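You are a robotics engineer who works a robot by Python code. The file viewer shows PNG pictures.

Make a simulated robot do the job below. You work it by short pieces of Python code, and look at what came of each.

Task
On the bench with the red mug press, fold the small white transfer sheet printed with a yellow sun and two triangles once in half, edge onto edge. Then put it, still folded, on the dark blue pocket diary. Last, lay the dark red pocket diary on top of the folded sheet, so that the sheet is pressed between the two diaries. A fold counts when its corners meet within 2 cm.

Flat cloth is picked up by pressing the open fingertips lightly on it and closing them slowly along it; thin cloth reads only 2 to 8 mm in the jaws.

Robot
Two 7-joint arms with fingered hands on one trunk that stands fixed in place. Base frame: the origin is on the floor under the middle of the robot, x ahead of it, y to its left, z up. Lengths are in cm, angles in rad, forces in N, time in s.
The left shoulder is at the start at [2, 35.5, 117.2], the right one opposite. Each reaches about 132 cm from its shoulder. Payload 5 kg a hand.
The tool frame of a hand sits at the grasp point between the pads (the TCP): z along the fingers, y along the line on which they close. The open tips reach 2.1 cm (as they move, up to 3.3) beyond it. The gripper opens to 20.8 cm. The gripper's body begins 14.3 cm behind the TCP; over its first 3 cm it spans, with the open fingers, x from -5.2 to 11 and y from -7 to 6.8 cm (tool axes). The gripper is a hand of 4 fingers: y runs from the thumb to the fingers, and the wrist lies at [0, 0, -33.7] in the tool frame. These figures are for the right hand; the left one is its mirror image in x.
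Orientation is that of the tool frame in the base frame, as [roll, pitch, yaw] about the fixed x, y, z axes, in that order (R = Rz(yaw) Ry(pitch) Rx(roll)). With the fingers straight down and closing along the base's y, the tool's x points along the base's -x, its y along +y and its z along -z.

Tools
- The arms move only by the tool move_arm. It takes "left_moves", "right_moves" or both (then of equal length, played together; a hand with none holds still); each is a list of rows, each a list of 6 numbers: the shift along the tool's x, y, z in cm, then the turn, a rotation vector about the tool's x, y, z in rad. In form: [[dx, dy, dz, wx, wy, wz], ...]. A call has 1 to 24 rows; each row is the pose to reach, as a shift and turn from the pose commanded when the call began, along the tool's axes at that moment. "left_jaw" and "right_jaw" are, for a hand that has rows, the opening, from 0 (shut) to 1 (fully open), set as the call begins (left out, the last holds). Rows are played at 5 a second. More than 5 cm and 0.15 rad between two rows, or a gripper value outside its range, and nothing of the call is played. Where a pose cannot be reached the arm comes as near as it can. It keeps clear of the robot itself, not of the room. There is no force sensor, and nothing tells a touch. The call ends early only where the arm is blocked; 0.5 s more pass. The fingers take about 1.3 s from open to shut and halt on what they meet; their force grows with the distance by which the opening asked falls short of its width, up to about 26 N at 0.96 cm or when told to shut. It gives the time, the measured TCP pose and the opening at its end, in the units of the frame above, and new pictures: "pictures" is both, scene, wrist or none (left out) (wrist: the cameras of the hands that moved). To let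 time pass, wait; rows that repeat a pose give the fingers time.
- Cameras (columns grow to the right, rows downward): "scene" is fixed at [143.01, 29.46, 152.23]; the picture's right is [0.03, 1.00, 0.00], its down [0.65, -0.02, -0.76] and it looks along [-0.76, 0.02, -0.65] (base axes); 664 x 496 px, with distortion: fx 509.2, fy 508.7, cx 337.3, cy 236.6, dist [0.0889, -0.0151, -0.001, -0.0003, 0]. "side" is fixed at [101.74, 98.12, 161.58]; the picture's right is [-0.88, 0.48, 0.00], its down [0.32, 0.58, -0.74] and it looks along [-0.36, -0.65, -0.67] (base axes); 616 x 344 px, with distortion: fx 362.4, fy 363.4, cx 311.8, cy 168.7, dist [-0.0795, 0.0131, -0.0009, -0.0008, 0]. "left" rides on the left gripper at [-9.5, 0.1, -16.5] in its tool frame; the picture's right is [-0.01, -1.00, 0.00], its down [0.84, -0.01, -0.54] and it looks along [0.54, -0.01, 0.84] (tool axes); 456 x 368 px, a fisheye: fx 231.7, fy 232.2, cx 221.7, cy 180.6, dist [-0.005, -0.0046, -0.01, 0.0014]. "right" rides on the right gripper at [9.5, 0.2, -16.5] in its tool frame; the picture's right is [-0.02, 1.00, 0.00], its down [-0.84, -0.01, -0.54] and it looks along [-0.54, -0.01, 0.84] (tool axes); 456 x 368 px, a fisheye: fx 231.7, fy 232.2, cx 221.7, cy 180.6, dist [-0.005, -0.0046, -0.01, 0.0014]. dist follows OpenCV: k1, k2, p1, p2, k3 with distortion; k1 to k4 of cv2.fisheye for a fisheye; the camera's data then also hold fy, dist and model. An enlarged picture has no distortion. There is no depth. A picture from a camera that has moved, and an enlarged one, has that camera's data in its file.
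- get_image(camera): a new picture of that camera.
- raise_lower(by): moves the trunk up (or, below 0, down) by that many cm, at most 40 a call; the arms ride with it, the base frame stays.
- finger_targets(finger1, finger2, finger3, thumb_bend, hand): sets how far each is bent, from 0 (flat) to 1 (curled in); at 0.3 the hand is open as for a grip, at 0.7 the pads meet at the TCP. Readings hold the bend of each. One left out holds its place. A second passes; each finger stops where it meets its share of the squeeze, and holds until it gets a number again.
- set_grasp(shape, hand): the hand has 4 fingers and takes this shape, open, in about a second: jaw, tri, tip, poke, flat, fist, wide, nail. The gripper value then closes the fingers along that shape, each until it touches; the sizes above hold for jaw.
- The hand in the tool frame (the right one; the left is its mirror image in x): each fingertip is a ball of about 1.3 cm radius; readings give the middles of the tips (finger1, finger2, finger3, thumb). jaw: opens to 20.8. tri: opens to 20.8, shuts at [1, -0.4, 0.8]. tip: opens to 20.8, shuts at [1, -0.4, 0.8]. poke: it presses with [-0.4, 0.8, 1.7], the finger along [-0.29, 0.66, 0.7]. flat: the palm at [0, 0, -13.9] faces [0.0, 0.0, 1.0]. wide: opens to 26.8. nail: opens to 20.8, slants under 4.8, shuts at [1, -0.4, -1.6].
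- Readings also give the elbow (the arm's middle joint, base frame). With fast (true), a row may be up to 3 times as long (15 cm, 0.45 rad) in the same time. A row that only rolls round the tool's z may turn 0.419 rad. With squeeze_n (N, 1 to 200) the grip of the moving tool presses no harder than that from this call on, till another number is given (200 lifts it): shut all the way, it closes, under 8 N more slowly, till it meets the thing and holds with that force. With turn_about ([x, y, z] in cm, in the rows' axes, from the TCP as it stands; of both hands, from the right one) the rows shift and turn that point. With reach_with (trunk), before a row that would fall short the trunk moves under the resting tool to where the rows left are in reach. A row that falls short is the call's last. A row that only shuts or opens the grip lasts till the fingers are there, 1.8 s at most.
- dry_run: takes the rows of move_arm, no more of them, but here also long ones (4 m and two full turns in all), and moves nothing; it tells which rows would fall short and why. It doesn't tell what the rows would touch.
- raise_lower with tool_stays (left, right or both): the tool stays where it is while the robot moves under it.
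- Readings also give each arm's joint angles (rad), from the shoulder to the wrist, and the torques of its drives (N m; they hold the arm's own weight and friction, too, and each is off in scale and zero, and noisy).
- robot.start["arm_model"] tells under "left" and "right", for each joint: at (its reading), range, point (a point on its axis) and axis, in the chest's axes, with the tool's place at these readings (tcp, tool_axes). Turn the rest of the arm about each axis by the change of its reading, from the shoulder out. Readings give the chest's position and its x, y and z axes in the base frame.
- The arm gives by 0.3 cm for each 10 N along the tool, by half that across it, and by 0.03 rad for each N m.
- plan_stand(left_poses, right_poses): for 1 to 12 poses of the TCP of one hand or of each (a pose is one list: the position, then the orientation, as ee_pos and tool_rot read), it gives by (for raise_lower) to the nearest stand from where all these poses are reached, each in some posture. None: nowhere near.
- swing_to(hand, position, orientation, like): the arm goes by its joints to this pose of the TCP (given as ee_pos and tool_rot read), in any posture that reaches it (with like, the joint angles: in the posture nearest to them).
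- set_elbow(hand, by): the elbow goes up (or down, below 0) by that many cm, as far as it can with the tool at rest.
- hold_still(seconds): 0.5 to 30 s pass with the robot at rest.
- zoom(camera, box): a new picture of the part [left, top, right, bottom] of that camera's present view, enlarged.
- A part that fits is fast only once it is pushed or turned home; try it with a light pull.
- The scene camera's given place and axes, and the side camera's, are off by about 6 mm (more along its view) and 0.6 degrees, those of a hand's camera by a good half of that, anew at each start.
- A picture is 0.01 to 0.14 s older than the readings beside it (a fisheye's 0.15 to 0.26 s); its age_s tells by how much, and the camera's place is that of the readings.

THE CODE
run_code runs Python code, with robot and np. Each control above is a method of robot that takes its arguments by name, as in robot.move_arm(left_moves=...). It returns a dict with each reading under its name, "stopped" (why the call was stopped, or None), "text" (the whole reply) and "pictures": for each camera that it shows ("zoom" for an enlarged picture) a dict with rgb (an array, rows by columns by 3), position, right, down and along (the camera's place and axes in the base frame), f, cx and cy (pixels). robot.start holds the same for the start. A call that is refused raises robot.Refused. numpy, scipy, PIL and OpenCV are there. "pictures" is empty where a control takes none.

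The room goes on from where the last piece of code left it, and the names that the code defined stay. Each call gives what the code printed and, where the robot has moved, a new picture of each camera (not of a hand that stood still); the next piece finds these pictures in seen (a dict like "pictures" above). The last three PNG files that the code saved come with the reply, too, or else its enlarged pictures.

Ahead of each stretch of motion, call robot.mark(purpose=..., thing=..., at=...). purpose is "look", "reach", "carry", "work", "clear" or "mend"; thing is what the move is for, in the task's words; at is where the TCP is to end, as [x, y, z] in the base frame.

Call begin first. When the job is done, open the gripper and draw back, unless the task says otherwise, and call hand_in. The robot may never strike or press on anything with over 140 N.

Request:
begin()

```text
The code runs in /workdir/runs/start0.
clock: 0.0
left_ee_pos: [50.62, 65.42, 110.31]
left_tool_rot: [-3.141, 0.001, -2.715]
left_opening: 20.78
left_shape: jaw
left_bend: [0.3, 0.3, 0.3, 0.3]
left_fingertips: [[-2.89, 11.69, 0.81], [2.95, 11.73, 0.8], [2.84, -11.63, 0.86], [-2.95, -11.74, 0.86]]
left_joint angles: [-0.063, 1.965, 0.33, 1.904, -1.112, 1.67, -0.71]
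left_joint torques: [26.89, 40.47, 23.14, -12.02, 0.03, -0.2, 0.05]
left_elbow: [7.09, 82.14, 137.63]
right_ee_pos: [57.13, -0.06, 115.96]
right_tool_rot: [3.139, 0.0, -2.717]
right_opening: 20.78
right_shape: jaw
right_bend: [0.3, 0.3, 0.3, 0.3]
right_fingertips: [[2.96, 11.65, 0.84], [-2.9, 11.61, 0.93], [-2.92, -11.6, 0.9], [2.95, -11.71, 0.77]]
right_joint angles: [1.974, 0.251, -1.407, 1.618, -1.159, 1.801, 2.594]
right_joint torques: [70.04, 3.58, 21.61, -11.2, 0.09, 0.49, -0.68]
right_elbow: [47.83, -44.83, 137.53]
trunk travel left (down, up): [-55.0, 7.1]
chest position: [0.03, 0.01, 117.24]
chest axes: [[1.0, 0.0, -0.0016], [0.0, 1.0, 0.0], [0.0016, 0.0, 1.0]]
at 0 s; pictures: scene, right, left, side
```

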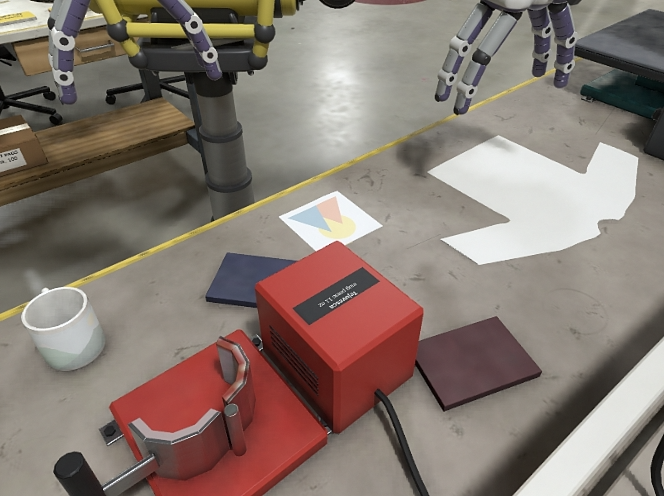

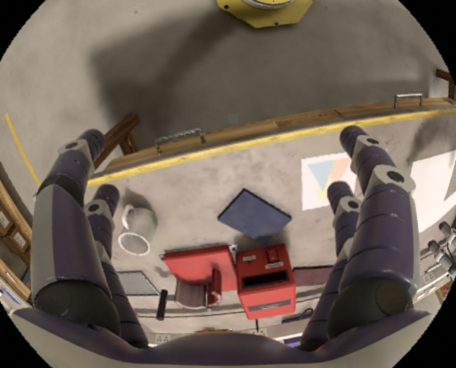

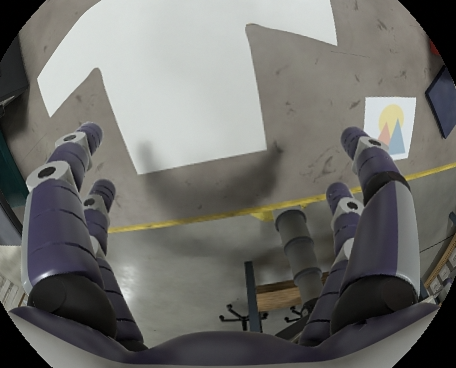

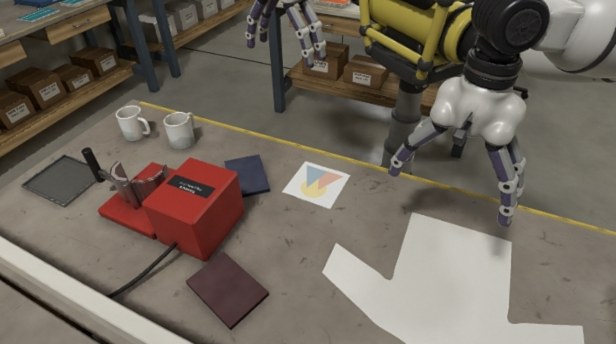

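```python
import numpy as np, cv2, json
from PIL import Image
print(robot.start.keys())
for k,v in robot.start['pictures'].items():
    print(k,{a:(b if a!='rgb' else b.shape) for a,b in v.items()})
print(robot.start['arm_model'])
z1=robot.zoom(camera='scene',box=[260,170,400,270])
z2=robot.zoom(camera='side',box=[270,140,370,220])
z3=robot.zoom(camera='side',box=[170,135,300,335])
for z in (z1,z2,z3):
    print({a:(b if a!='rgb' else b.shape) for a,b in z['pictures']['zoom'].items()})
```

```text
dict_keys(['stopped', 'text', 'clock', 'left_ee_pos', 'left_tool_rot', 'left_opening', 'left_shape', 'left_bend', 'left_fingertips', 'left_joint angles', 'left_joint torques', 'left_elbow', 'right_ee_pos', 'right_tool_rot', 'right_opening', 'right_shape', 'right_bend', 'right_fingertips', 'right_joint angles', 'right_joint torques', 'right_elbow', 'trunk travel left (down, up)', 'chest position', 'chest axes', 'pictures', 'arm_model'])
scene {'position': array([143.01,  29.46, 152.23]), 'right': array([0.0318, 0.9995, 0.    ]), 'down': array([ 0.6476, -0.0206, -0.7617]), 'along': array([-0.7613,  0.0242, -0.648 ]), 'f': 509.2, 'cx': 337.3, 'cy': 236.6, 'fy': 508.7, 'dist': array([ 0.0889, -0.0151, -0.001 , -0.0003,  0.    ]), 'model': 'radial', 'age_s': 0.131, 'rgb': (496, 664, 3)}
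right {'position': array([ 48.26,  -3.88, 132.46]), 'right': array([-0.3972,  0.9178,  0.0029]), 'down': array([0.7738, 0.3332, 0.5387]), 'along': array([ 0.4934,  0.2162, -0.8425]), 'f': 231.7, 'cx': 221.7, 'cy': 180.6, 'fy': 232.2, 'dist': array([-0.005 , -0.0046, -0.01  ,  0.0014]), 'model': 'fisheye', 'age_s': 0.235, 'rgb': (368, 456, 3)}
left {'position': array([ 59.19,  69.43, 126.77]), 'right': array([ 0.4241, -0.9056,  0.0014]), 'down': array([-0.763 , -0.3564,  0.5391]), 'along': array([-0.4878, -0.2297, -0.8422]), 'f': 231.7, 'cx': 221.7, 'cy': 180.6, 'fy': 232.2, 'dist': array([-0.005 , -0.0046, -0.01  ,  0.0014]), 'model': 'fisheye', 'age_s': 0.204, 'rgb': (368, 456, 3)}
side {'position': array([101.74,  98.12, 161.58]), 'right': array([-0.8754,  0.4834,  0.    ]), 'down': array([ 0.3228,  0.5845, -0.7444]), 'along': array([-0.3599, -0.6517, -0.6677]), 'f': 362.4, 'cx': 311.8, 'cy': 168.7, 'fy': 363.4, 'dist': array([-0.0795,  0.0131, -0.0009, -0.0008,  0.    ]), 'model': 'radial', 'age_s': 0.126, 'rgb': (344, 616, 3)}
{'left': {'at': [-0.06283, 1.96542, 0.33039, 1.90363, -1.11247, 1.67011, -0.71035], 'range': [[-1.15192, 2.96706], [-0.40143, 2.56563], [-2.56563, 2.56563], [0.03491, 2.51327], [-2.86234, 2.86234], [-2.00713, 2.00713], [-3.00197, 3.00197]], 'point': [[2.0, 26.86, 0.0], [2.0, 35.53, 0.0], [2.37, 49.65, 5.87], [6.81, 82.11, 20.44], [21.65, 78.89, 23.6], [50.51, 65.47, 26.83], [50.52, 65.47, 21.33]], 'axis': [[0.0, -1.0, 0.0], [0.998, 0.0, -0.0629], [-0.0242, -0.9232, -0.3836], [0.2688, 0.3636, -0.8919], [-0.9022, 0.4194, -0.1009], [0.4215, 0.9068, 0.0006], [-0.0018, 0.0001, 1.0]], 'slides': [False, False, False, False, False, False, False], 'tcp': [50.57, 65.47, -6.89], 'tool_axes': [[-0.9109, -0.4126, -0.0016], [-0.4126, 0.9109, -0.0009], [0.0018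, -0.0001, -1.0]]}, 'right': {'at': [1.97362, 0.2522, -1.40621, 1.61705, -1.15872, 1.80101, 2.59321], 'range': [[-1.15192, 2.96706], [-0.40143, 2.56563], [-2.56563, 2.56563], [0.03491, 2.51327], [-2.86234, 2.86234], [-2.00713, 2.00713], [-3.00197, 3.00197]], 'point': [[2.0, -26.86, 0.0], [2.0, -35.53, 0.0], [15.62, -39.35, 5.8], [48.01, -44.7, 20.26], [53.16, -30.92, 25.17], [57.03, -0.03, 32.5], [57.03, -0.02, 27.0]], 'axis': [[0.0, -1.0, 0.0], [0.392, 0.0, -0.92], [0.8909, -0.2495, 0.3796], [-0.4243, -0.1586, 0.8915], [0.1209, 0.9658, 0.2293], [-0.9922, 0.1244, -0.0009], [0.0011, 0.0011, -1.0]], 'slides': [False, False, False, False, False, False, False], 'tcp': [57.06, 0.01, -1.21], 'tool_axes': [[-0.9116, -0.4111, -0.0014], [-0.4111, 0.9116, 0.0005], [0.0011, 0.0011, -1.0]]}}
{'position': array([143.01,  29.46, 152.23]), 'right': array([0.0318, 0.9995, 0.    ]), 'down': array([ 0.6476, -0.0206, -0.7617]), 'along': array([-0.7613,  0.0242, -0.648 ]), 'f': 2420.6, 'cx': 366.4, 'cy': 327.6, 'age_s': 0.131, 'rgb': (498, 664, 3)}
{'position': array([101.74,  98.12, 161.58]), 'right': array([-0.8754,  0.4834,  0.    ]), 'down': array([ 0.3228,  0.5845, -0.7444]), 'along': array([-0.3599, -0.6517, -0.6677]), 'f': 1567.3, 'cx': 272.2, 'cy': 124.1, 'age_s': 0.126, 'rgb': (346, 616, 3)}
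{'position': array([101.74,  98.12, 161.58]), 'right': array([-0.8754,  0.4834,  0.    ]), 'down': array([ 0.3228,  0.5845, -0.7444]), 'along': array([-0.3599, -0.6517, -0.6677]), 'f': 613.0, 'cx': 441.3, 'cy': 57.4, 'age_s': 0.126, 'rgb': (346, 616, 3)}
at 0 s; pictures: 002_zoom.png, 003_zoom.png, 004_zoom.png
```

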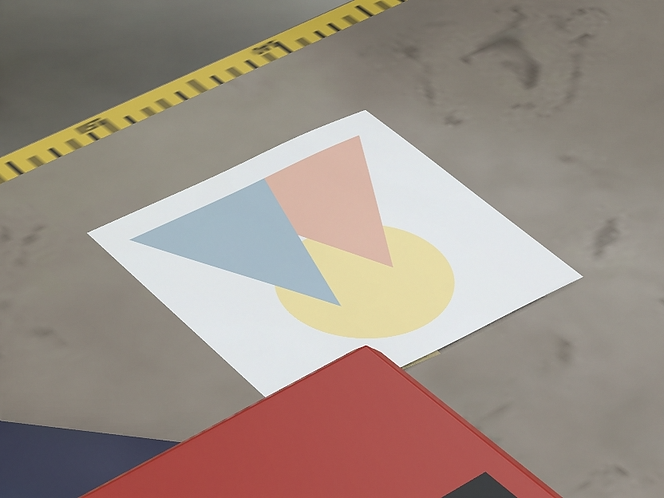

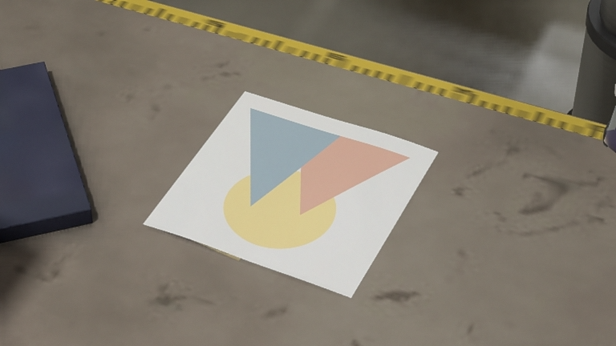

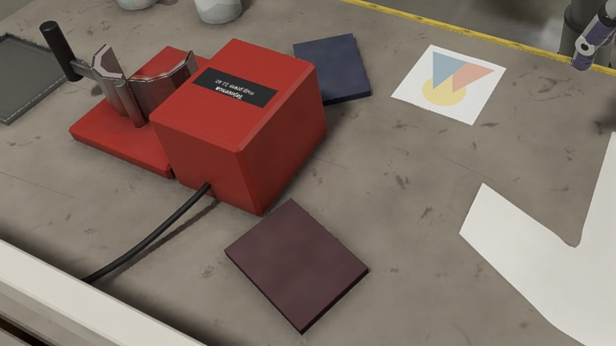

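```python
S=robot.start['pictures']
Z={}
def zm(cam,box,name=None):
    r=robot.zoom(camera=cam,box=box)['pictures']['zoom']
    if name: Z[name]=r
    return r
Z['sc_sheet']=z1['pictures']['zoom'];Z['sd_sheet']=z2['pictures']['zoom'];Z['sd_all']=z3['pictures']['zoom']
zm('scene',[320,205,400,265],'sc_edge')
zm('side',[278,176,346,214],'sd_edge')
zm('left',[350,85,440,175],'l_sheet')
```

```text
at 0 s; pictures: 005_zoom.png, 006_zoom.png, 007_zoom.png
```

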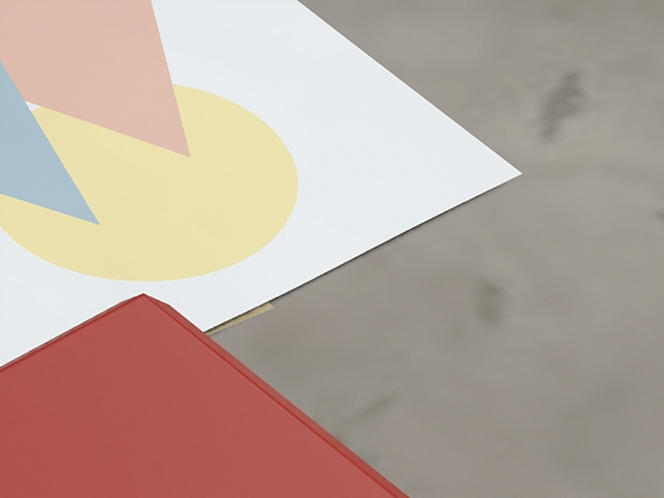

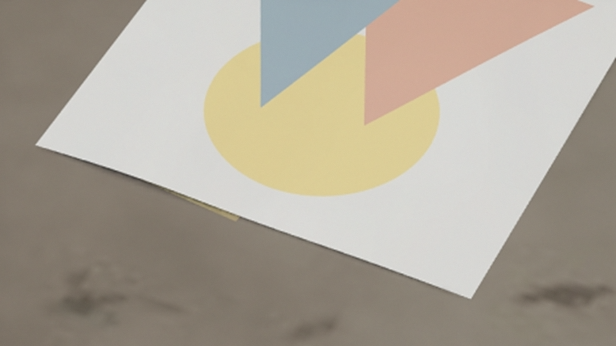

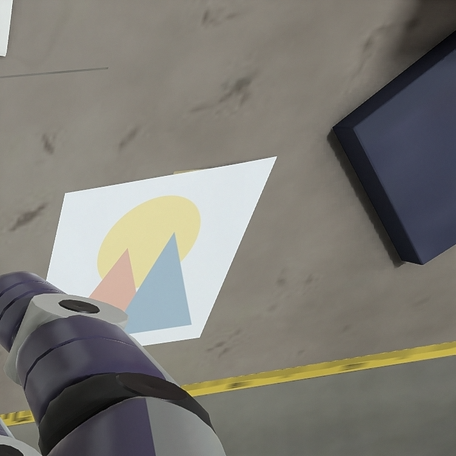

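```python
def ray(c,u,v):
    K=np.array([[c['f'],0,c['cx']],[0,c.get('fy',c['f']),c['cy']],[0,0,1.]])
    p=np.array([[[u,v]]],float)
    if c.get('model')=='fisheye': q=cv2.fisheye.undistortPoints(p,K,np.array(c['dist'],float))[0,0]
    elif c.get('model')=='radial': q=cv2.undistortPoints(p,K,np.array(c['dist'],float))[0,0]
    else: q=[(u-c['cx'])/c['f'],(v-c['cy'])/c['f']]
    d=q[0]*np.array(c['right'])+q[1]*np.array(c['down'])+np.array(c['along'])
    return np.array(c['position'],float),d/np.linalg.norm(d)
def tri(*obs):
    A=np.zeros((3,3));b=np.zeros(3);R=[]
    for c,u,v in obs:
        o,d=ray(c,u,v);M=np.eye(3)-np.outer(d,d);A+=M;b+=M@o;R.append((o,M))
    p=np.linalg.solve(A,b)
    return p,[round(float(np.linalg.norm(M@(p-o))),2) for o,M in R]
def onz(c,u,v,z):
    o,d=ray(c,u,v);return o+d*(z-o[2])/d[2]
def proj(c,P):
    P=np.atleast_2d(np.array(P,float))-np.array(c['position'])
    X=np.stack([P@np.array(c['right']),P@np.array(c['down']),P@np.array(c['along'])],1)
    K=np.array([[c['f'],0,c['cx']],[0,c.get('fy',c['f']),c['cy']],[0,0,1.]])
    if c.get('model')=='fisheye': return cv2.fisheye.projectPoints(X[None],np.zeros(3),np.zeros(3),K,np.array(c['dist'],float))[0].reshape(-1,2)
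    return cv2.projectPoints(X,np.zeros(3),np.zeros(3),K,np.array(c.get('dist',[0]*5),float))[0].reshape(-1,2)
np.set_printoptions(precision=2,suppress=True)
a,b,l=Z['sc_sheet'],Z['sd_sheet'],Z['l_sheet']
print('near-right(blue)',tri((a,87,233),(b,245,91.5),(l,199,338)))
print('near-left(pink)',tri((a,365,110),(b,438,152)))
print('far-left',tri((a,583,277),(b,351.5,297.5),(l,65,193)))
print('far-right',tri((b,143,224),(l,277,156)))
print('blue tip',tri((a,341,306),(b,251,207),(l,175,232)))
print('pink tip',tri((a,392,267),(b,300,215),(l,128,248)))
print('blue base',tri((a,130,240),(b,250.5,108),(l,191,325)))
print('pink base',tri((a,360,135),(b,410,158)))
zm('scene',[195,235,315,325],'sc_blue')
zm('scene',[400,305,560,425],'sc_red')
zm('side',[175,245,285,335],'sd_red')
```

```text
near-right(blue) (array([61.3 , 20.54, 87.48]), [0.8, 0.86, 0.24])
near-left(pink) (array([52.02, 32.65, 87.02]), [0.79, 0.79])
far-left (array([65.02, 41.66, 87.54]), [0.89, 0.75, 0.35])
far-right (array([73.97, 29.91, 87.64]), [0.41, 0.41])
blue tip (array([66.71, 31.4 , 87.64]), [0.85, 0.85, 0.3])
pink tip (array([64.18, 33.62, 87.57]), [0.88, 0.82, 0.31])
blue base (array([61.85, 22.41, 87.5 ]), [0.8, 0.82, 0.24])
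pink base (array([54.18, 32.36, 87.17]), [0.79, 0.79])
at 0 s; pictures: 008_zoom.png, 009_zoom.png, 010_zoom.png
```

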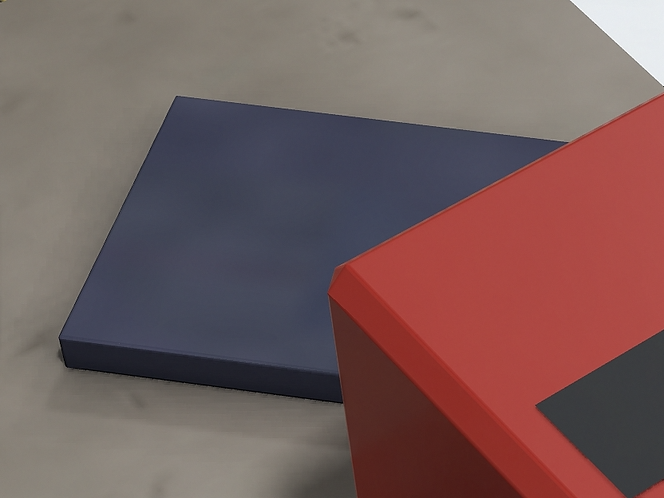

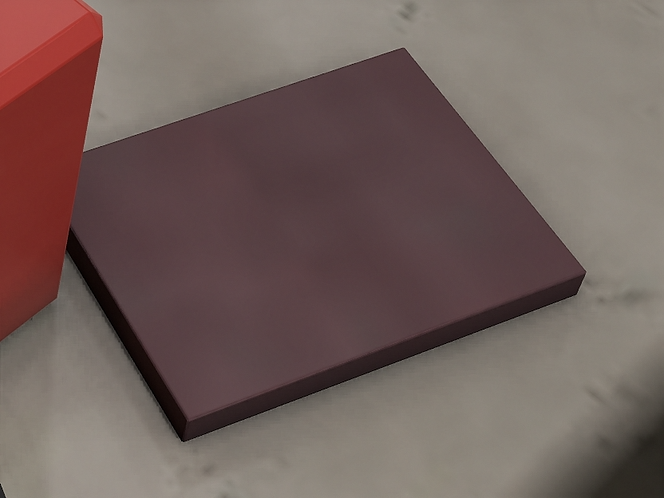

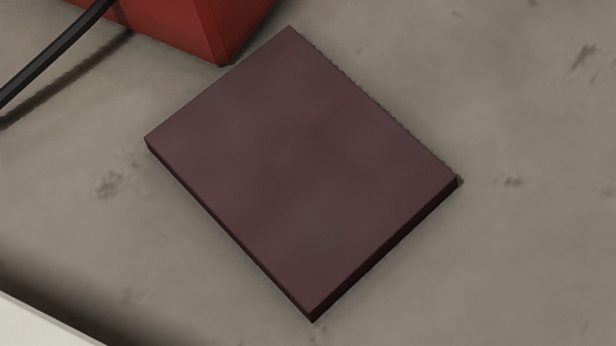

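```python
zm('side',[205,145,295,205],'sd_blue')
zm('right',[205,170,325,270],'r_blue')
zm('right',[285,140,375,220],'r_sheet')
```

```text
at 0 s; pictures: 011_zoom.png, 012_zoom.png, 013_zoom.png
```

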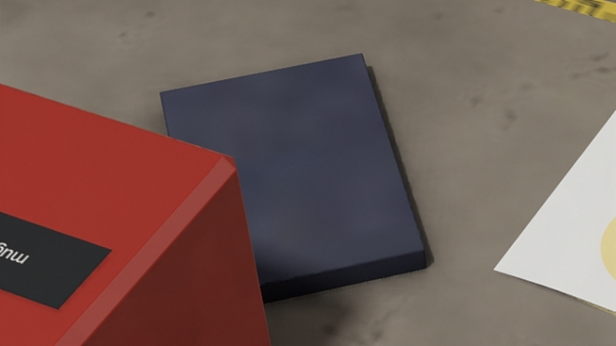

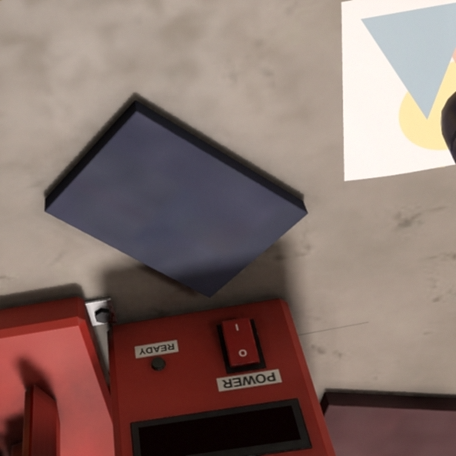

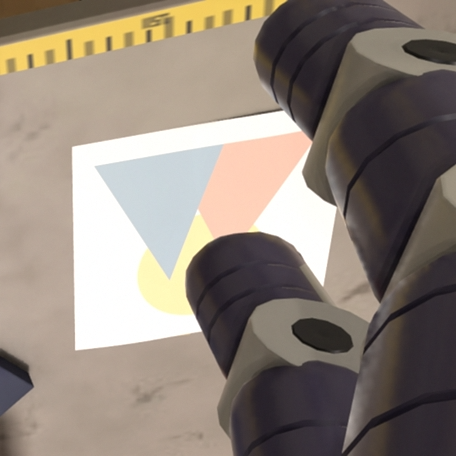

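```python
from scipy.optimize import least_squares
from scipy.spatial.transform import Rotation as Rot
zm('scene',[420,120,650,280],'sc_T')
zm('side',[310,200,600,344],'sd_T')
zm('left',[20,0,350,200],'l_T')
```

```text
at 0 s; pictures: 014_zoom.png, 015_zoom.png, 016_zoom.png
```

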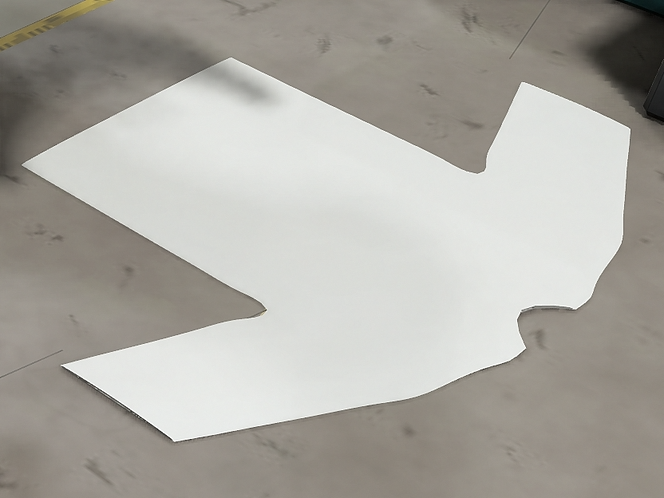

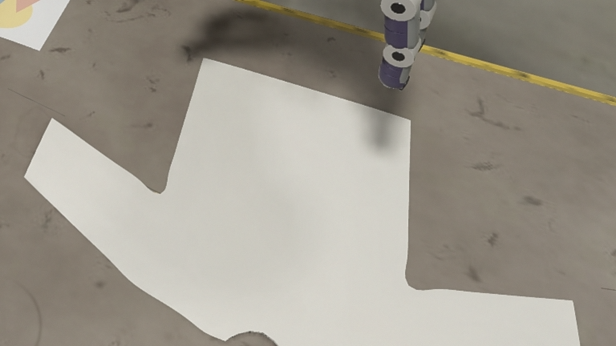

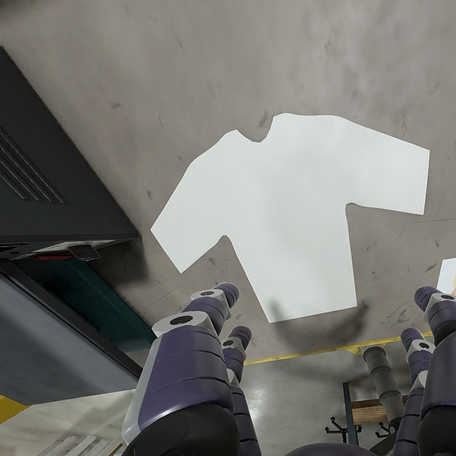

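```python
def Rof(rpy): return Rot.from_euler('xyz',rpy).as_matrix()
def tips(st,h):
    return np.array(st[h+'_ee_pos'])+np.array(st[h+'_fingertips'])@Rof(st[h+'_tool_rot']).T
st=robot.start
TL=tips(st,'left');TR=tips(st,'right');print(TL,TR)
zm('scene',[420,30,600,130],'sc_L')
zm('scene',[40,30,240,120],'sc_R')
zm('side',[375,140,535,240],'sd_L')
for n,T in (('sc_L',TL),('sc_R',TR),('sd_L',TL)): print(n,proj(Z[n],T),Z[n]['f']*1.3/np.linalg.norm(T-Z[n]['position'],axis=1))
```

```text
[[ 48.41  77.26 109.5 ]
 [ 43.08  74.88 109.5 ]
 [ 52.85  53.66 109.45]
 [ 58.16  55.95 109.46]] [[ 49.63   9.34 115.15]
 [ 54.99  11.72 115.06]
 [ 64.57  -9.42 115.03]
 [ 59.27 -11.94 115.16]]
sc_L [[548.63 263.06]
 [468.98 221.97]
 [116.02 307.6 ]
 [185.48 355.55]] [21.98 21.32 24.46 25.46]
sc_R [[565.44 203.62]
 [596.05 245.38]
 [117.52 335.  ]
 [102.47 285.14]] [22.28 23.49 23.99 22.71]
sd_L [[472.16 267.29]
 [500.25 205.7 ]
 [131.79  54.33]
 [ 90.43 100.03]] [20.43 19.33 18.79 19.78]
at 0 s; pictures: 017_zoom.png, 018_zoom.png, 019_zoom.png
```

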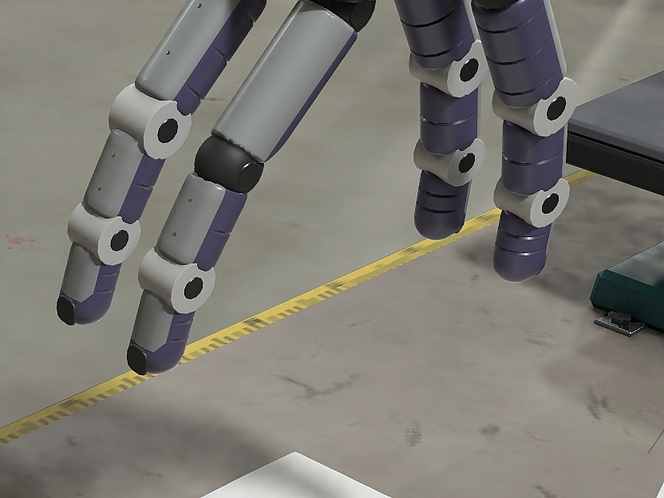

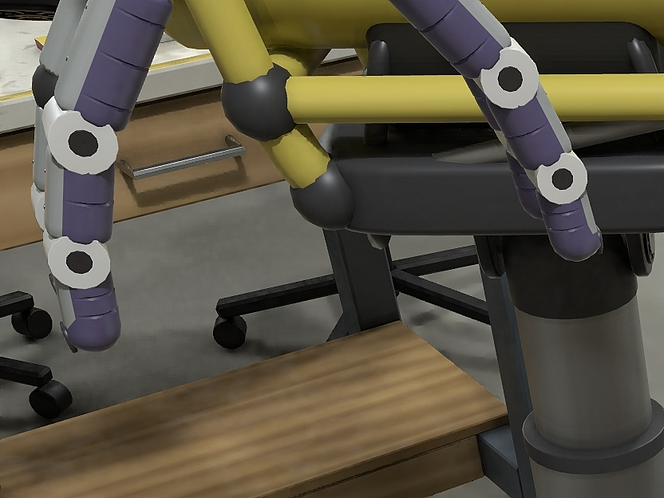

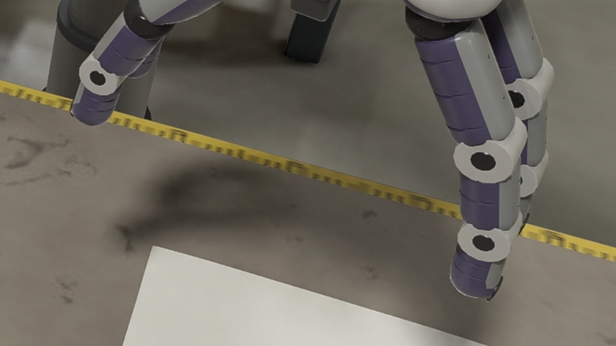

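```python
def camof(n): return {'sc':'scene','sd':'side','l':'left','r':'right'}[n.split('_')[0]]
OBS={
'A':[('sc_sheet',87,233),('sd_sheet',245,91.5),('l_sheet',199,338),('r_sheet',72,146)],
'B':[('sc_sheet',365,110),('sd_sheet',438,152)],
'C':[('sc_sheet',583,277),('sd_sheet',351.5,297.5),('l_sheet',65,193)],
'D':[('sd_sheet',143,224),('l_sheet',277,156),('r_sheet',76,350)],
'bt':[('sc_sheet',341,306),('sd_sheet',251,207),('l_sheet',175,232),('r_sheet',170,280)],
'pt':[('sc_sheet',392,267),('sd_sheet',300,215),('l_sheet',128,248)],
'bb':[('sc_sheet',130,240),('sd_sheet',250.5,108),('l_sheet',191,325),('r_sheet',94,166)],
'mid':[('sc_sheet',265,179),('sd_sheet',340,136),('r_sheet',223,145)],
'tape':[('sc_edge',274,307),('sd_edge',237,221),('l_sheet',174,172)],
'b1':[('sc_blue',177,96),('sd_blue',362,54),('r_blue',138,107),('l_sheet',421,264)],
'b2':[('sc_blue',60,337),('sd_blue',160,93),('r_blue',45,211)],
'b4':[('sd_blue',424,251),('r_blue',308,212),('l_sheet',352,127)],
'b4b':[('sd_blue',426,267),('l_sheet',333,128)],
'r1':[('sc_red',404,47),('sd_red',457,178)],
'r2':[('sc_red',586,271),('sd_red',311,313)],
'r2b':[('sc_red',577,293),('sd_red',312,323)],
'r3':[('sc_red',188,420),('sd_red',144,138)],
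'r4':[('sd_red',291,25),('r_blue',326,405)],
'T1':[('sc_T',22,164),('sd_T',204,58),('l_T',356,306)],
'T2':[('sc_T',231,57),('sd_T',410.5,120),('l_T',270,323)],
'T3':[('sc_T',61,365),('sd_T',52,118),('l_T',423.5,214.5)],
'T4':[('sc_T',175,441),('sd_T',24,177),('l_T',430,150)],
'T5':[('sc_T',522,82),('sd_T',573,300),('l_T',181,274)],
'T6':[('sc_T',630,129),('l_T',150.5,231)],
}
KNOWN=[('sc_L',520,256,TL[0]),('sc_L',441,216,TL[1]),('sc_L',88,300,TL[2]),('sc_L',158,349,TL[3]),('sc_R',574,237,TR[1]),('sc_R',94,326,TR[2]),('sd_L',474,275,TL[0]),('sd_L',93,105,TL[3])]
cams=['scene','side','left','right']
def adj(c,p):
    c=dict(c);M=np.stack([c['right'],c['down'],c['along']],1)
    M2=M@Rot.from_rotvec(p[3:6]).as_matrix()
    c['position']=np.array(c['position'])+M@p[:3]
    c['right'],c['down'],c['along']=M2.T
    return c
names=list(OBS)
P0=np.array([tri(*[(Z[n],u,v) for n,u,v in OBS[k]])[0] for k in names])
flat=['A','B','C','D','bt','pt','bb','mid','T1','T2','T3','T4','T5','T6']
def res(x):
    cp={c:x[6*i:6*i+6] for i,c in enumerate(cams)};zt=x[24];P=x[25:].reshape(-1,3);r=[]
    for c in cams:
        s=1 if c in('scene','side') else .55
        r+=list(cp[c][:3]/(np.array([.45,.45,.8])*s))+list(cp[c][3:]/(0.007*s))
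    for k,p in zip(names,P):
        for n,u,v in OBS[k]:
            r+=list((proj(adj(Z[n],cp[camof(n)]),p)[0]-[u,v])/1.2)
        if k in flat: r.append((p[2]-zt-0.2)/0.2)
        if k in('tape','b4b','r2b'): r.append((p[2]-zt)/0.05)
    for n,u,v,p in KNOWN: r+=list((proj(adj(Z[n],cp[camof(n)]),p)[0]-[u,v])/3)
    return np.array(r)
sol=least_squares(res,np.r_[np.zeros(24),87.3,P0.ravel()],loss='soft_l1')
x=sol.x;CP={c:x[6*i:6*i+6] for i,c in enumerate(cams)}
print('cost',sol.cost,len(sol.fun),'zt',x[24]);
for c in cams: print(c,CP[c][:3],np.degrees(CP[c][3:]))
PT=dict(zip(names,x[25:].reshape(-1,3)))
for k in names: print(k,PT[k])
cov=np.linalg.inv(sol.jac.T@sol.jac);print('sd',np.sqrt(np.diag(cov))[24:31])
for a_,b_ in ('AB','BC','CD','DA'): print(a_,b_,np.linalg.norm(PT[a_]-PT[b_]),np.degrees(np.arctan2(*(PT[b_]-PT[a_])[1::-1])))
for a_,b_ in (('b1','b2'),('b1','b4'),('r1','r2'),('r2','r3'),('r3','r4'),('r4','r1')): print(a_,b_,np.linalg.norm(PT[a_]-PT[b_]),np.degrees(np.arctan2(*(PT[b_]-PT[a_])[1::-1])))
```

```text
cost 12.539285202586782 193 zt 87.97227607099839
scene [ 0.2   0.44 -0.23] [-0.    0.57  0.11]
side [-0.1  -0.12  0.09] [0.28 0.02 0.12]
left [-0.05 -0.11  0.12] [ 0.02  0.07 -0.12]
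right [-0.17 -0.09 -0.08] [ 0.3  -0.05 -0.19]
A [61.66 21.35 88.04]
B [53.08 33.59 88.1 ]
C [65.34 42.23 88.04]
D [73.93 30.03 88.08]
bt [66.98 32.05 88.12]
pt [64.49 34.27 88.09]
bb [62.21 23.2  88.06]
mid [58.23 28.97 88.15]
tape [69.95 35.96 87.99]
b1 [73.53 12.69 89.28]
b2 [84.33 10.52 89.35]
b4 [76.84 28.32 89.26]
b4b [76.8  28.13 87.98]
r1 [90.2  57.64 89.21]
r2 [100.5   61.18  89.19]
r2b [100.59  61.14  87.99]
r3 [105.76  46.1   89.22]
r4 [95.39 42.54 89.28]
T1 [46.52 54.33 88.18]
T2 [30.89 74.79 88.22]
T3 [69.88 52.75 88.17]
T4 [77.17 58.31 88.16]
T5 [35.61 97.75 88.18]
T6 [ 42.97 103.27  88.13]
sd [0.13 0.18 0.09 0.14 0.2  0.09 0.15]
A B 14.95190989195003 125.0316365552924
B C 14.995707052845551 35.18143684864277
C D 14.920765417391868 -54.839119899344176
D A 15.029420833465213 -144.70026165100825
b1 b2 11.012790619419322 -11.32715423989513
b1 b4 15.97725881860363 78.07508293544075
r1 r2 10.885265826109016 18.974928662628034
r2 r3 15.966389558341607 -70.76514674301662
r3 r4 10.965588993165749 -161.05144065988364
r4 r1 15.961297531668016 108.94714189456437
at 0 s; pictures: none, as the robot has not moved
```

```python
ZT=88.0
def C(n,c=None): return adj(Z[n],CP[camof(n)])
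zm('right',[230,95,370,185],'r_edge')
zm('scene',[240,140,380,235],'sc_bedge')
zm('left',[300,140,456,240],'l_edge')
```

```text
at 0 s; pictures: 020_zoom.png, 021_zoom.png, 022_zoom.png
```

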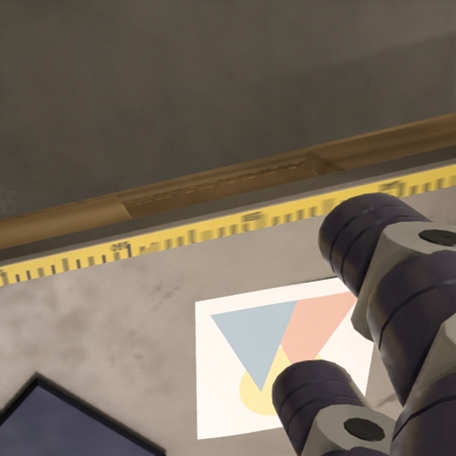

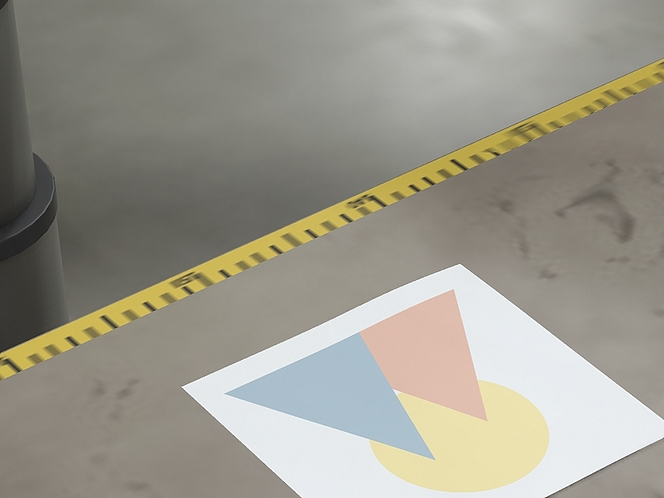

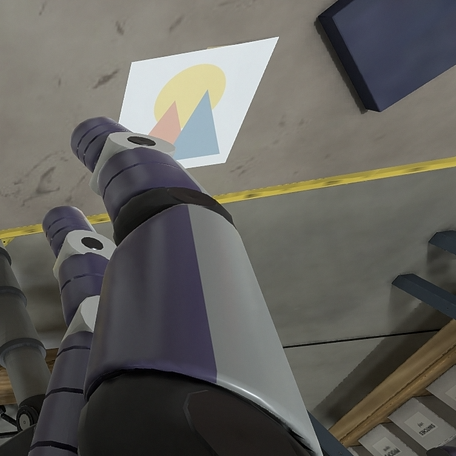

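```python
E=[onz(C('sc_bedge'),0,357,ZT),onz(C('sc_bedge'),664,57,ZT),onz(C('l_edge'),456,157.5,ZT),onz(C('l_edge'),0,230,ZT),onz(C('r_edge'),0,264,ZT),onz(C('r_edge'),456,164,ZT),onz(C('sd_sheet'),130,0,ZT),onz(C('sd_sheet'),605,123,ZT)]
E=np.array(E);print(E)
m=E[:,:2].mean(0);w=np.linalg.svd(E[:,:2]-m)[2];nb=w[1]*np.sign(w[1][0]);db=m@nb
print('edge normal',nb,np.degrees(np.arctan2(nb[1],nb[0])),db,(E[:,:2]-m)@nb)
for k in 'ABCD': print(k,PT[k][:2]@nb-db)
# press box top corners
Z['sc_full']=S['scene'];Z['sd_full']=S['side'];Z['r_full']=S['right'];Z['l_full']=S['left']
print(tri((C('sc_blue'),337,270),(C('sd_all'),233,39)))
print(tri((C('sc_edge'),143,294),(C('sd_blue'),226,156)))
print(tri((C('sc_full'),422,309),(C('sd_all'),240,153)))
print(tri((C('sc_full'),337,372),(C('sd_all'),150,116)))
print('base corners',onz(C('r_blue'),110,322,ZT),onz(C('r_blue'),288,298,ZT),onz(C('sd_red'),222,66,ZT))
print('b3',onz(C('r_blue'),211,297,ZT+1.25))
zm('right',[130,120,220,170],'r_h')
zm('right',[215,225,315,325],'r_press')
```

```text
[[59.25 13.39 88.  ]
 [34.96 44.84 88.  ]
 [75.01 -5.4  88.  ]
 [39.87 41.46 88.  ]
 [65.11  5.19 88.  ]
 [44.74 32.35 88.  ]
 [64.27  7.33 88.  ]
 [41.02 36.74 88.  ]]
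edge normal [0.79 0.61] 37.54880250035864 55.44196847979211 [-0.31 -0.4   0.74  1.43 -0.66 -0.25 -0.02 -0.52]
A 6.456126502173639
B 7.112790737878882
C 22.095606541306722
D 21.473933624530645
(array([ 94.92,  20.97, 102.64]), [0.02, 0.02])
(array([ 86.51,  32.17, 102.84]), [0.04, 0.04])
(array([ 99.83,  42.69, 102.12]), [0.12, 0.12])
(array([108.73,  31.17, 102.26]), [0.2, 0.2])
base corners [94.71 20.85 88.  ] [86.26 33.   88.  ] [100.12  42.49  88.  ]
b3 [87.54 26.26 89.25]
at 0 s; pictures: 023_zoom.png, 024_zoom.png
```

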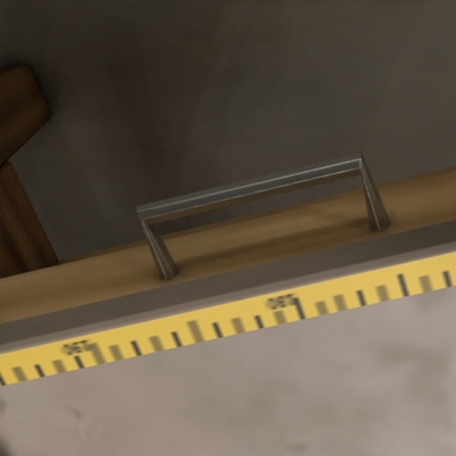

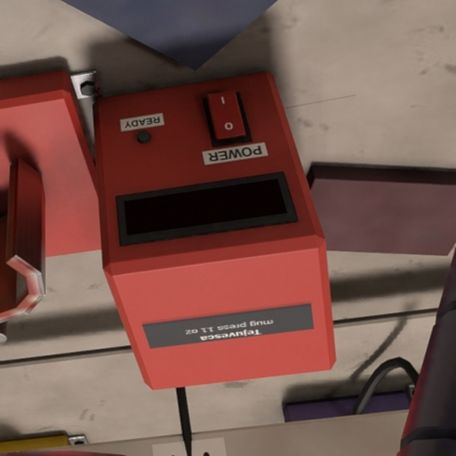

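```python
E2=E[[0,1,4,5,6,7]]
m=E2[:,:2].mean(0);w=np.linalg.svd(E2[:,:2]-m)[2];nb=w[1]*np.sign(w[1][0]);db=m@nb
print('edge normal',nb,np.degrees(np.arctan2(nb[1],nb[0])),db,(E2[:,:2]-m)@nb)
for k in 'ABCD': print(k,PT[k][:2]@nb-db)
# white rail: intersect planes
def plane(c,p,q):
    o,d1=ray(c,*p);_,d2=ray(c,*q);n=np.cross(d1,d2);n/=np.linalg.norm(n);return n,n@o
n1,d1=plane(C('sc_full'),(664,337),(507,496))
for px in ((0,237),(170,336)):
    o,d=ray(C('sd_full'),*px);print('rail',o+d*(d1-n1@o)/(n1@d))
UP=np.array([0,0,1.])
def dirv(deg): return np.array([np.cos(np.radians(deg)),np.sin(np.radians(deg)),0])
def Rtilt(head,th,sg):
    a=dirv(head);t=np.radians(th);z=np.sin(t)*a-np.cos(t)*UP;y=sg*(np.cos(t)*a+np.sin(t)*UP)
    return np.stack([np.cross(y,z),y,z],1)
CMD={h:(np.array(st[h+'_ee_pos'],float),Rof(st[h+'_tool_rot'])) for h in('left','right')}
def rows_of(h,poses):
    p0,R0=CMD[h]
    return [list(map(float,np.r_[R0.T@(np.array(p)-p0),Rot.from_matrix(R0.T@R).as_rotvec()])) for p,R in poses]
def pose6(p,R): return list(map(float,np.r_[p,Rot.from_matrix(R).as_euler('xyz')]))
u=dirv(35.2);v=dirv(125.2)
M0=(PT['A']+PT['B'])/2;M0[2]=ZT
path=[(M0+u*1+UP*8,45),(M0+u*1+UP*.5,45),(M0-u*9+UP*.5,45),(M0-u*5+UP*9,10),(M0+u*1+UP*9,-25),(M0+u*5+UP*2.5,-45)]
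for h,sg in(('right',-1),('left',1),('left',-1)):
    r=robot.dry_run(**{h+'_moves':rows_of(h,[(p,Rtilt(35.2,t,sg)) for p,t in path])})
    print(h,sg,r['text'])
RC=(PT['r1']+PT['r2']+PT['r3']+PT['r4'])/4;print(RC)
for sg in(1,-1):
    R=Rtilt(19.05,0,sg)
    print(robot.dry_run(left_moves=rows_of('left',[(np.r_[RC[:2],100],R),(np.r_[RC[:2],91.3],R)]))['text'])
    print(robot.plan_stand(left_poses=[pose6(np.r_[RC[:2],91.3],R),pose6(np.r_[RC[:2],108],R)])['text'])
```

```text
edge normal [0.79 0.61] 37.63782408698685 55.06057664529276 [ 0.03  0.   -0.34  0.12  0.31 -0.14]
A 6.805351988530219
B 7.48522393504755
C 22.467059253215574
D 21.822224591831876
rail [142.19  18.87  96.09]
rail [110.97  61.11  96.31]
right -1 right hand would fall short: row 5, 6 (row 5: the arm would meet the robot's body; short by 3.5 cm and 0.384 rad; no clear posture reaches the last pose from here; with reach_with the robot looks for a place from which the rows are in reach)
right fingertips at the last pose, as now bent (base frame): [[55.9, 22.9, 98.0], [52.6, 27.7, 98.0], [66.0, 37.1, 81.6], [69.4, 32.4, 81.6]]
left 1 left hand would fall short: row 1, 2, 3, 4 (row 1: joint 1, 2 at its end (1 is at the shoulder); short by 1.2 cm and 0.035 rad; another posture of the arm reaches the last pose; with reach_with the robot looks for a place from which the rows are in reach)
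left fingertips at the last pose, as now bent (base frame): [[69.3, 32.5, 81.6], [66.0, 37.2, 81.6], [52.5, 27.7, 98.1], [55.8, 22.9, 98.1]]
left -1 left hand would fall short: row 1, 2, 3, 4 (row 1: joint 1, 2 at its end (1 is at the shoulder); short by 0.8 cm and 0.035 rad; another posture of the arm reaches the last pose; with reach_with the robot looks for a place from which the rows are in reach)
left fingertips at the last pose, as now bent (base frame): [[52.5, 27.7, 98.1], [55.8, 22.9, 98.1], [69.3, 32.5, 81.6], [66.0, 37.2, 81.6]]
[97.96 51.86 89.23]
left hand would fall short: row 1, 2 (row 1: joint 1, 2 at its end (1 is at the shoulder); short by 8.2 cm and 0.262 rad; another posture of the arm reaches the last pose; with reach_with the robot looks for a place from which the rows are in reach)
left fingertips at the last pose, as now bent (base frame): [[109.9, 52.9, 90.4], [108.0, 58.4, 90.4], [85.9, 50.8, 90.4], [87.8, 45.3, 90.4]]
by: None
left hand would fall short: row 1, 2 (row 1: joint 1, 2 at its end (1 is at the shoulder); short by 8.2 cm and 0.244 rad; another posture of the arm reaches the last pose; with reach_with the robot looks for a place from which the rows are in reach)
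left fingertips at the last pose, as now bent (base frame): [[85.9, 50.8, 90.4], [87.8, 45.3, 90.4], [109.9, 52.9, 90.4], [108.0, 58.4, 90.4]]
by: None
at 0 s; pictures: scene, side
```

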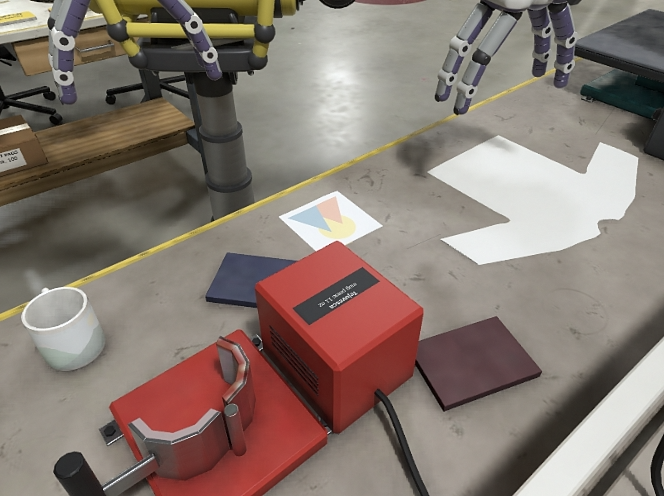

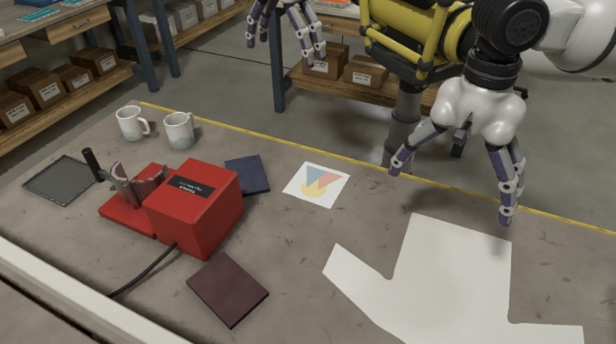

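```python
AM=robot.start['arm_model']
def chest(s): return np.array(s['chest position'],float),np.array(s['chest axes'],float).T
CH=chest(st)
def fk(h,q,ch=None):
    ch=ch or CH
    m=AM[h];R=np.eye(3);t=np.zeros(3);pts=[];ax=[]
    for i in range(7):
        p=np.array(m['point'][i]);a=np.array(m['axis'][i]);a=a/np.linalg.norm(a)
        pts.append(R@p+t);ax.append(R@a)
        Ri=Rot.from_rotvec(a*(q[i]-m['at'][i])).as_matrix()
        t=t+R@(p-Ri@p);R=R@Ri
    c,Rc=ch
    return c+Rc@(R@np.array(m['tcp'])+t),Rc@R@np.array(m['tool_axes']).T,np.array(pts)@Rc.T+c,np.array(ax)@Rc.T
def ik(h,p,R,q0,wreg=0.05,ch=None,it=150):
    q=np.array(q0,float);lo,hi=np.array(AM[h]['range']).T
    for _ in range(it):
        pp,RR,pts,ax=fk(h,q,ch)
        e=np.r_[(p-pp)/30,Rot.from_matrix(R@RR.T).as_rotvec()]
        if np.linalg.norm(e)<1e-4: break
        J=np.vstack([np.cross(ax,pp-pts).T/30,ax.T])
        dq=J.T@np.linalg.solve(J@J.T+wreg**2*np.eye(6),e)
        dq*=min(1,0.3/np.abs(dq).max());q=np.clip(q+dq,lo+.02,hi-.02)
    return q,np.linalg.norm(e),pts[3]
print(fk('left',st['left_joint angles'])[:2],st['left_ee_pos'])
def track(h,poses,q0,n=6,ch=None,show=True):
    q=np.array(q0,float);p0,R0=fk(h,q,ch)[:2];R0=Rot.from_matrix(R0).as_matrix()
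    for p,R in poses:
        rv=Rot.from_matrix(R0.T@R).as_rotvec()
        for s in np.linspace(0,1,n+1)[1:]:
            q,e,el=ik(h,p0+(p-p0)*s,R0@Rot.from_rotvec(rv*s).as_matrix(),q,ch=ch)
        p0,R0=p,R
        if show: print(q,round(e,3),'elbow',el,'wrist',p-33.7*R[:,2])
    return q
for h,sg in(('right',-1),('left',1),('left',-1)):
    print(h,sg);track(h,[(p,Rtilt(35.2,t,sg)) for p,t in path],st[h+'_joint angles'])
for t in (0,-5,-10,-15,-20):
    r=robot.dry_run(right_moves=rows_of('right',[(p,Rtilt(35.2,tt,-1)) for p,tt in path[:4]+[(M0+u*4+UP*2.5,t)]]))
    print(t,r['text'].split('\n')[0])
```

```text
(array([ 50.57,  65.46, 110.22]), array([[-0.91, -0.41, -0.  ],
       [-0.41,  0.91, -0.  ],
       [ 0.  , -0.  , -1.  ]])) [50.62, 65.42, 110.31]
right -1
[ 1.85 -0.04 -1.73  1.93 -2.18  1.21  1.57] 0.0 elbow [ 51.   -29.94 130.72] wrist [ 38.72  14.31 119.83]
[ 1.77 -0.06 -1.82  1.93 -2.3   1.19  1.63] 0.0 elbow [ 51.88 -28.82 126.26] wrist [ 38.72  14.31 112.33]
[ 1.78 -0.02 -1.81  2.16 -2.34  1.32  1.78] 0.0 elbow [ 51.96 -30.84 127.08] wrist [ 30.54   8.54 112.33]
[ 1.87 -0.12 -1.59  1.57 -1.43  1.43  1.08] 0.0 elbow [ 50.08 -25.93 131.73] wrist [ 48.5   21.21 130.19]
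[ 1.76 -0.38 -1.68  0.44 -1.12  1.99  0.47] 0.627 elbow [ 47.26 -13.12 125.27] wrist [ 69.83  36.25 127.54]
[ 0.93 -0.38 -0.09  0.35  0.21  1.87 -2.98] 2.846 elbow [ 45.48 -16.36  98.36] wrist [ 80.93  44.09 114.33]
left 1
[-1.13  2.55  1.23  2.4  -1.93  1.83 -0.73] 0.105 elbow [ 42.54  61.24 134.81] wrist [ 38.72  14.31 119.83]
[-1.13  2.55  1.07  2.41 -2.04  1.75 -0.62] 0.24 elbow [ 42.65  61.44 134.26] wrist [ 38.72  14.31 112.33]
[-1.13  2.55  1.17  2.49 -1.89  1.87 -0.34] 0.561 elbow [ 42.59  61.31 134.6 ] wrist [ 30.54   8.54 112.33]
[-1.13  2.4   1.39  2.22 -1.4   1.55 -1.08] 0.0 elbow [ 38.62  67.24 133.59] wrist [ 48.5   21.21 130.19]
[-1.13  2.34  1.18  1.75 -0.85  1.5  -1.7 ] 0.0 elbow [ 36.94  69.81 131.98] wrist [ 69.83  36.25 127.54]
[-1.13  2.52  0.76  1.41 -0.39  1.53 -2.17] 0.0 elbow [ 42.    63.22 132.94] wrist [ 80.93  44.09 114.33]
left -1
[-1.13  2.55  1.23  2.4  -1.93  1.83  2.41] 0.104 elbow [ 42.54  61.24 134.81] wrist [ 38.72  14.31 119.83]
[-1.13  2.55  1.07  2.41 -2.04  1.75  2.53] 0.239 elbow [ 42.65  61.44 134.26] wrist [ 38.72  14.31 112.33]
[-1.13  2.55  1.17  2.49 -1.89  1.87  2.8 ] 0.56 elbow [ 42.59  61.31 134.6 ] wrist [ 30.54   8.54 112.33]
[-1.13  2.4   1.39  2.22 -1.4   1.55  2.06] 0.0 elbow [ 38.62  67.24 133.59] wrist [ 48.5   21.21 130.19]
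[-1.13  2.34  1.18  1.75 -0.85  1.5   1.44] 0.0 elbow [ 36.94  69.81 131.98] wrist [ 69.83  36.25 127.54]
[-1.13  2.52  0.76  1.41 -0.39  1.53  0.97] 0.0 elbow [ 42.01  63.22 132.94] wrist [ 80.93  44.09 114.33]
0 right hand would fall short: row 5 (row 5: the arm would meet the robot's body; short by 2.5 cm and 0.035 rad; no clear posture reaches the last pose from here; it does with the tool turned by [0.157, -0.209, 0.0] rad about the base axes; with reach_with the robot looks for a place from which the rows are in reach)
-5 right hand would fall short: row 5 (row 5: the arm would meet the robot's body; short by 3.9 cm and 0.087 rad; no clear posture reaches the last pose from here; it does with the tool turned by [0.157, -0.209, 0.0] rad about the base axes; with reach_with the robot looks for a place from which the rows are in reach)
-10 right hand would fall short: row 5 (row 5: the arm would meet the robot's body; short by 4.9 cm and 0.175 rad; no clear posture reaches the last pose from here; it does with the tool turned by [0.157, -0.209, 0.0] rad about the base axes; with reach_with the robot looks for a place from which the rows are in reach)
-15 right hand would fall short: row 5 (row 5: the arm would meet the robot's body; short by 5.7 cm and 0.244 rad; no clear posture reaches the last pose from here; it does with the tool turned by [0.297, -0.436, 0.0] rad about the base axes; with reach_with the robot looks for a place from which the rows are in reach)
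-20 right hand would fall short: row 5 (row 5: the arm would meet the robot's body; short by 6.4 cm and 0.332 rad; no clear posture reaches the last pose from here; it does with the tool turned by [0.297, -0.436, 0.0] rad about the base axes; with reach_with the robot looks for a place from which the rows are in reach)
at 0 s; pictures: scene, side
```

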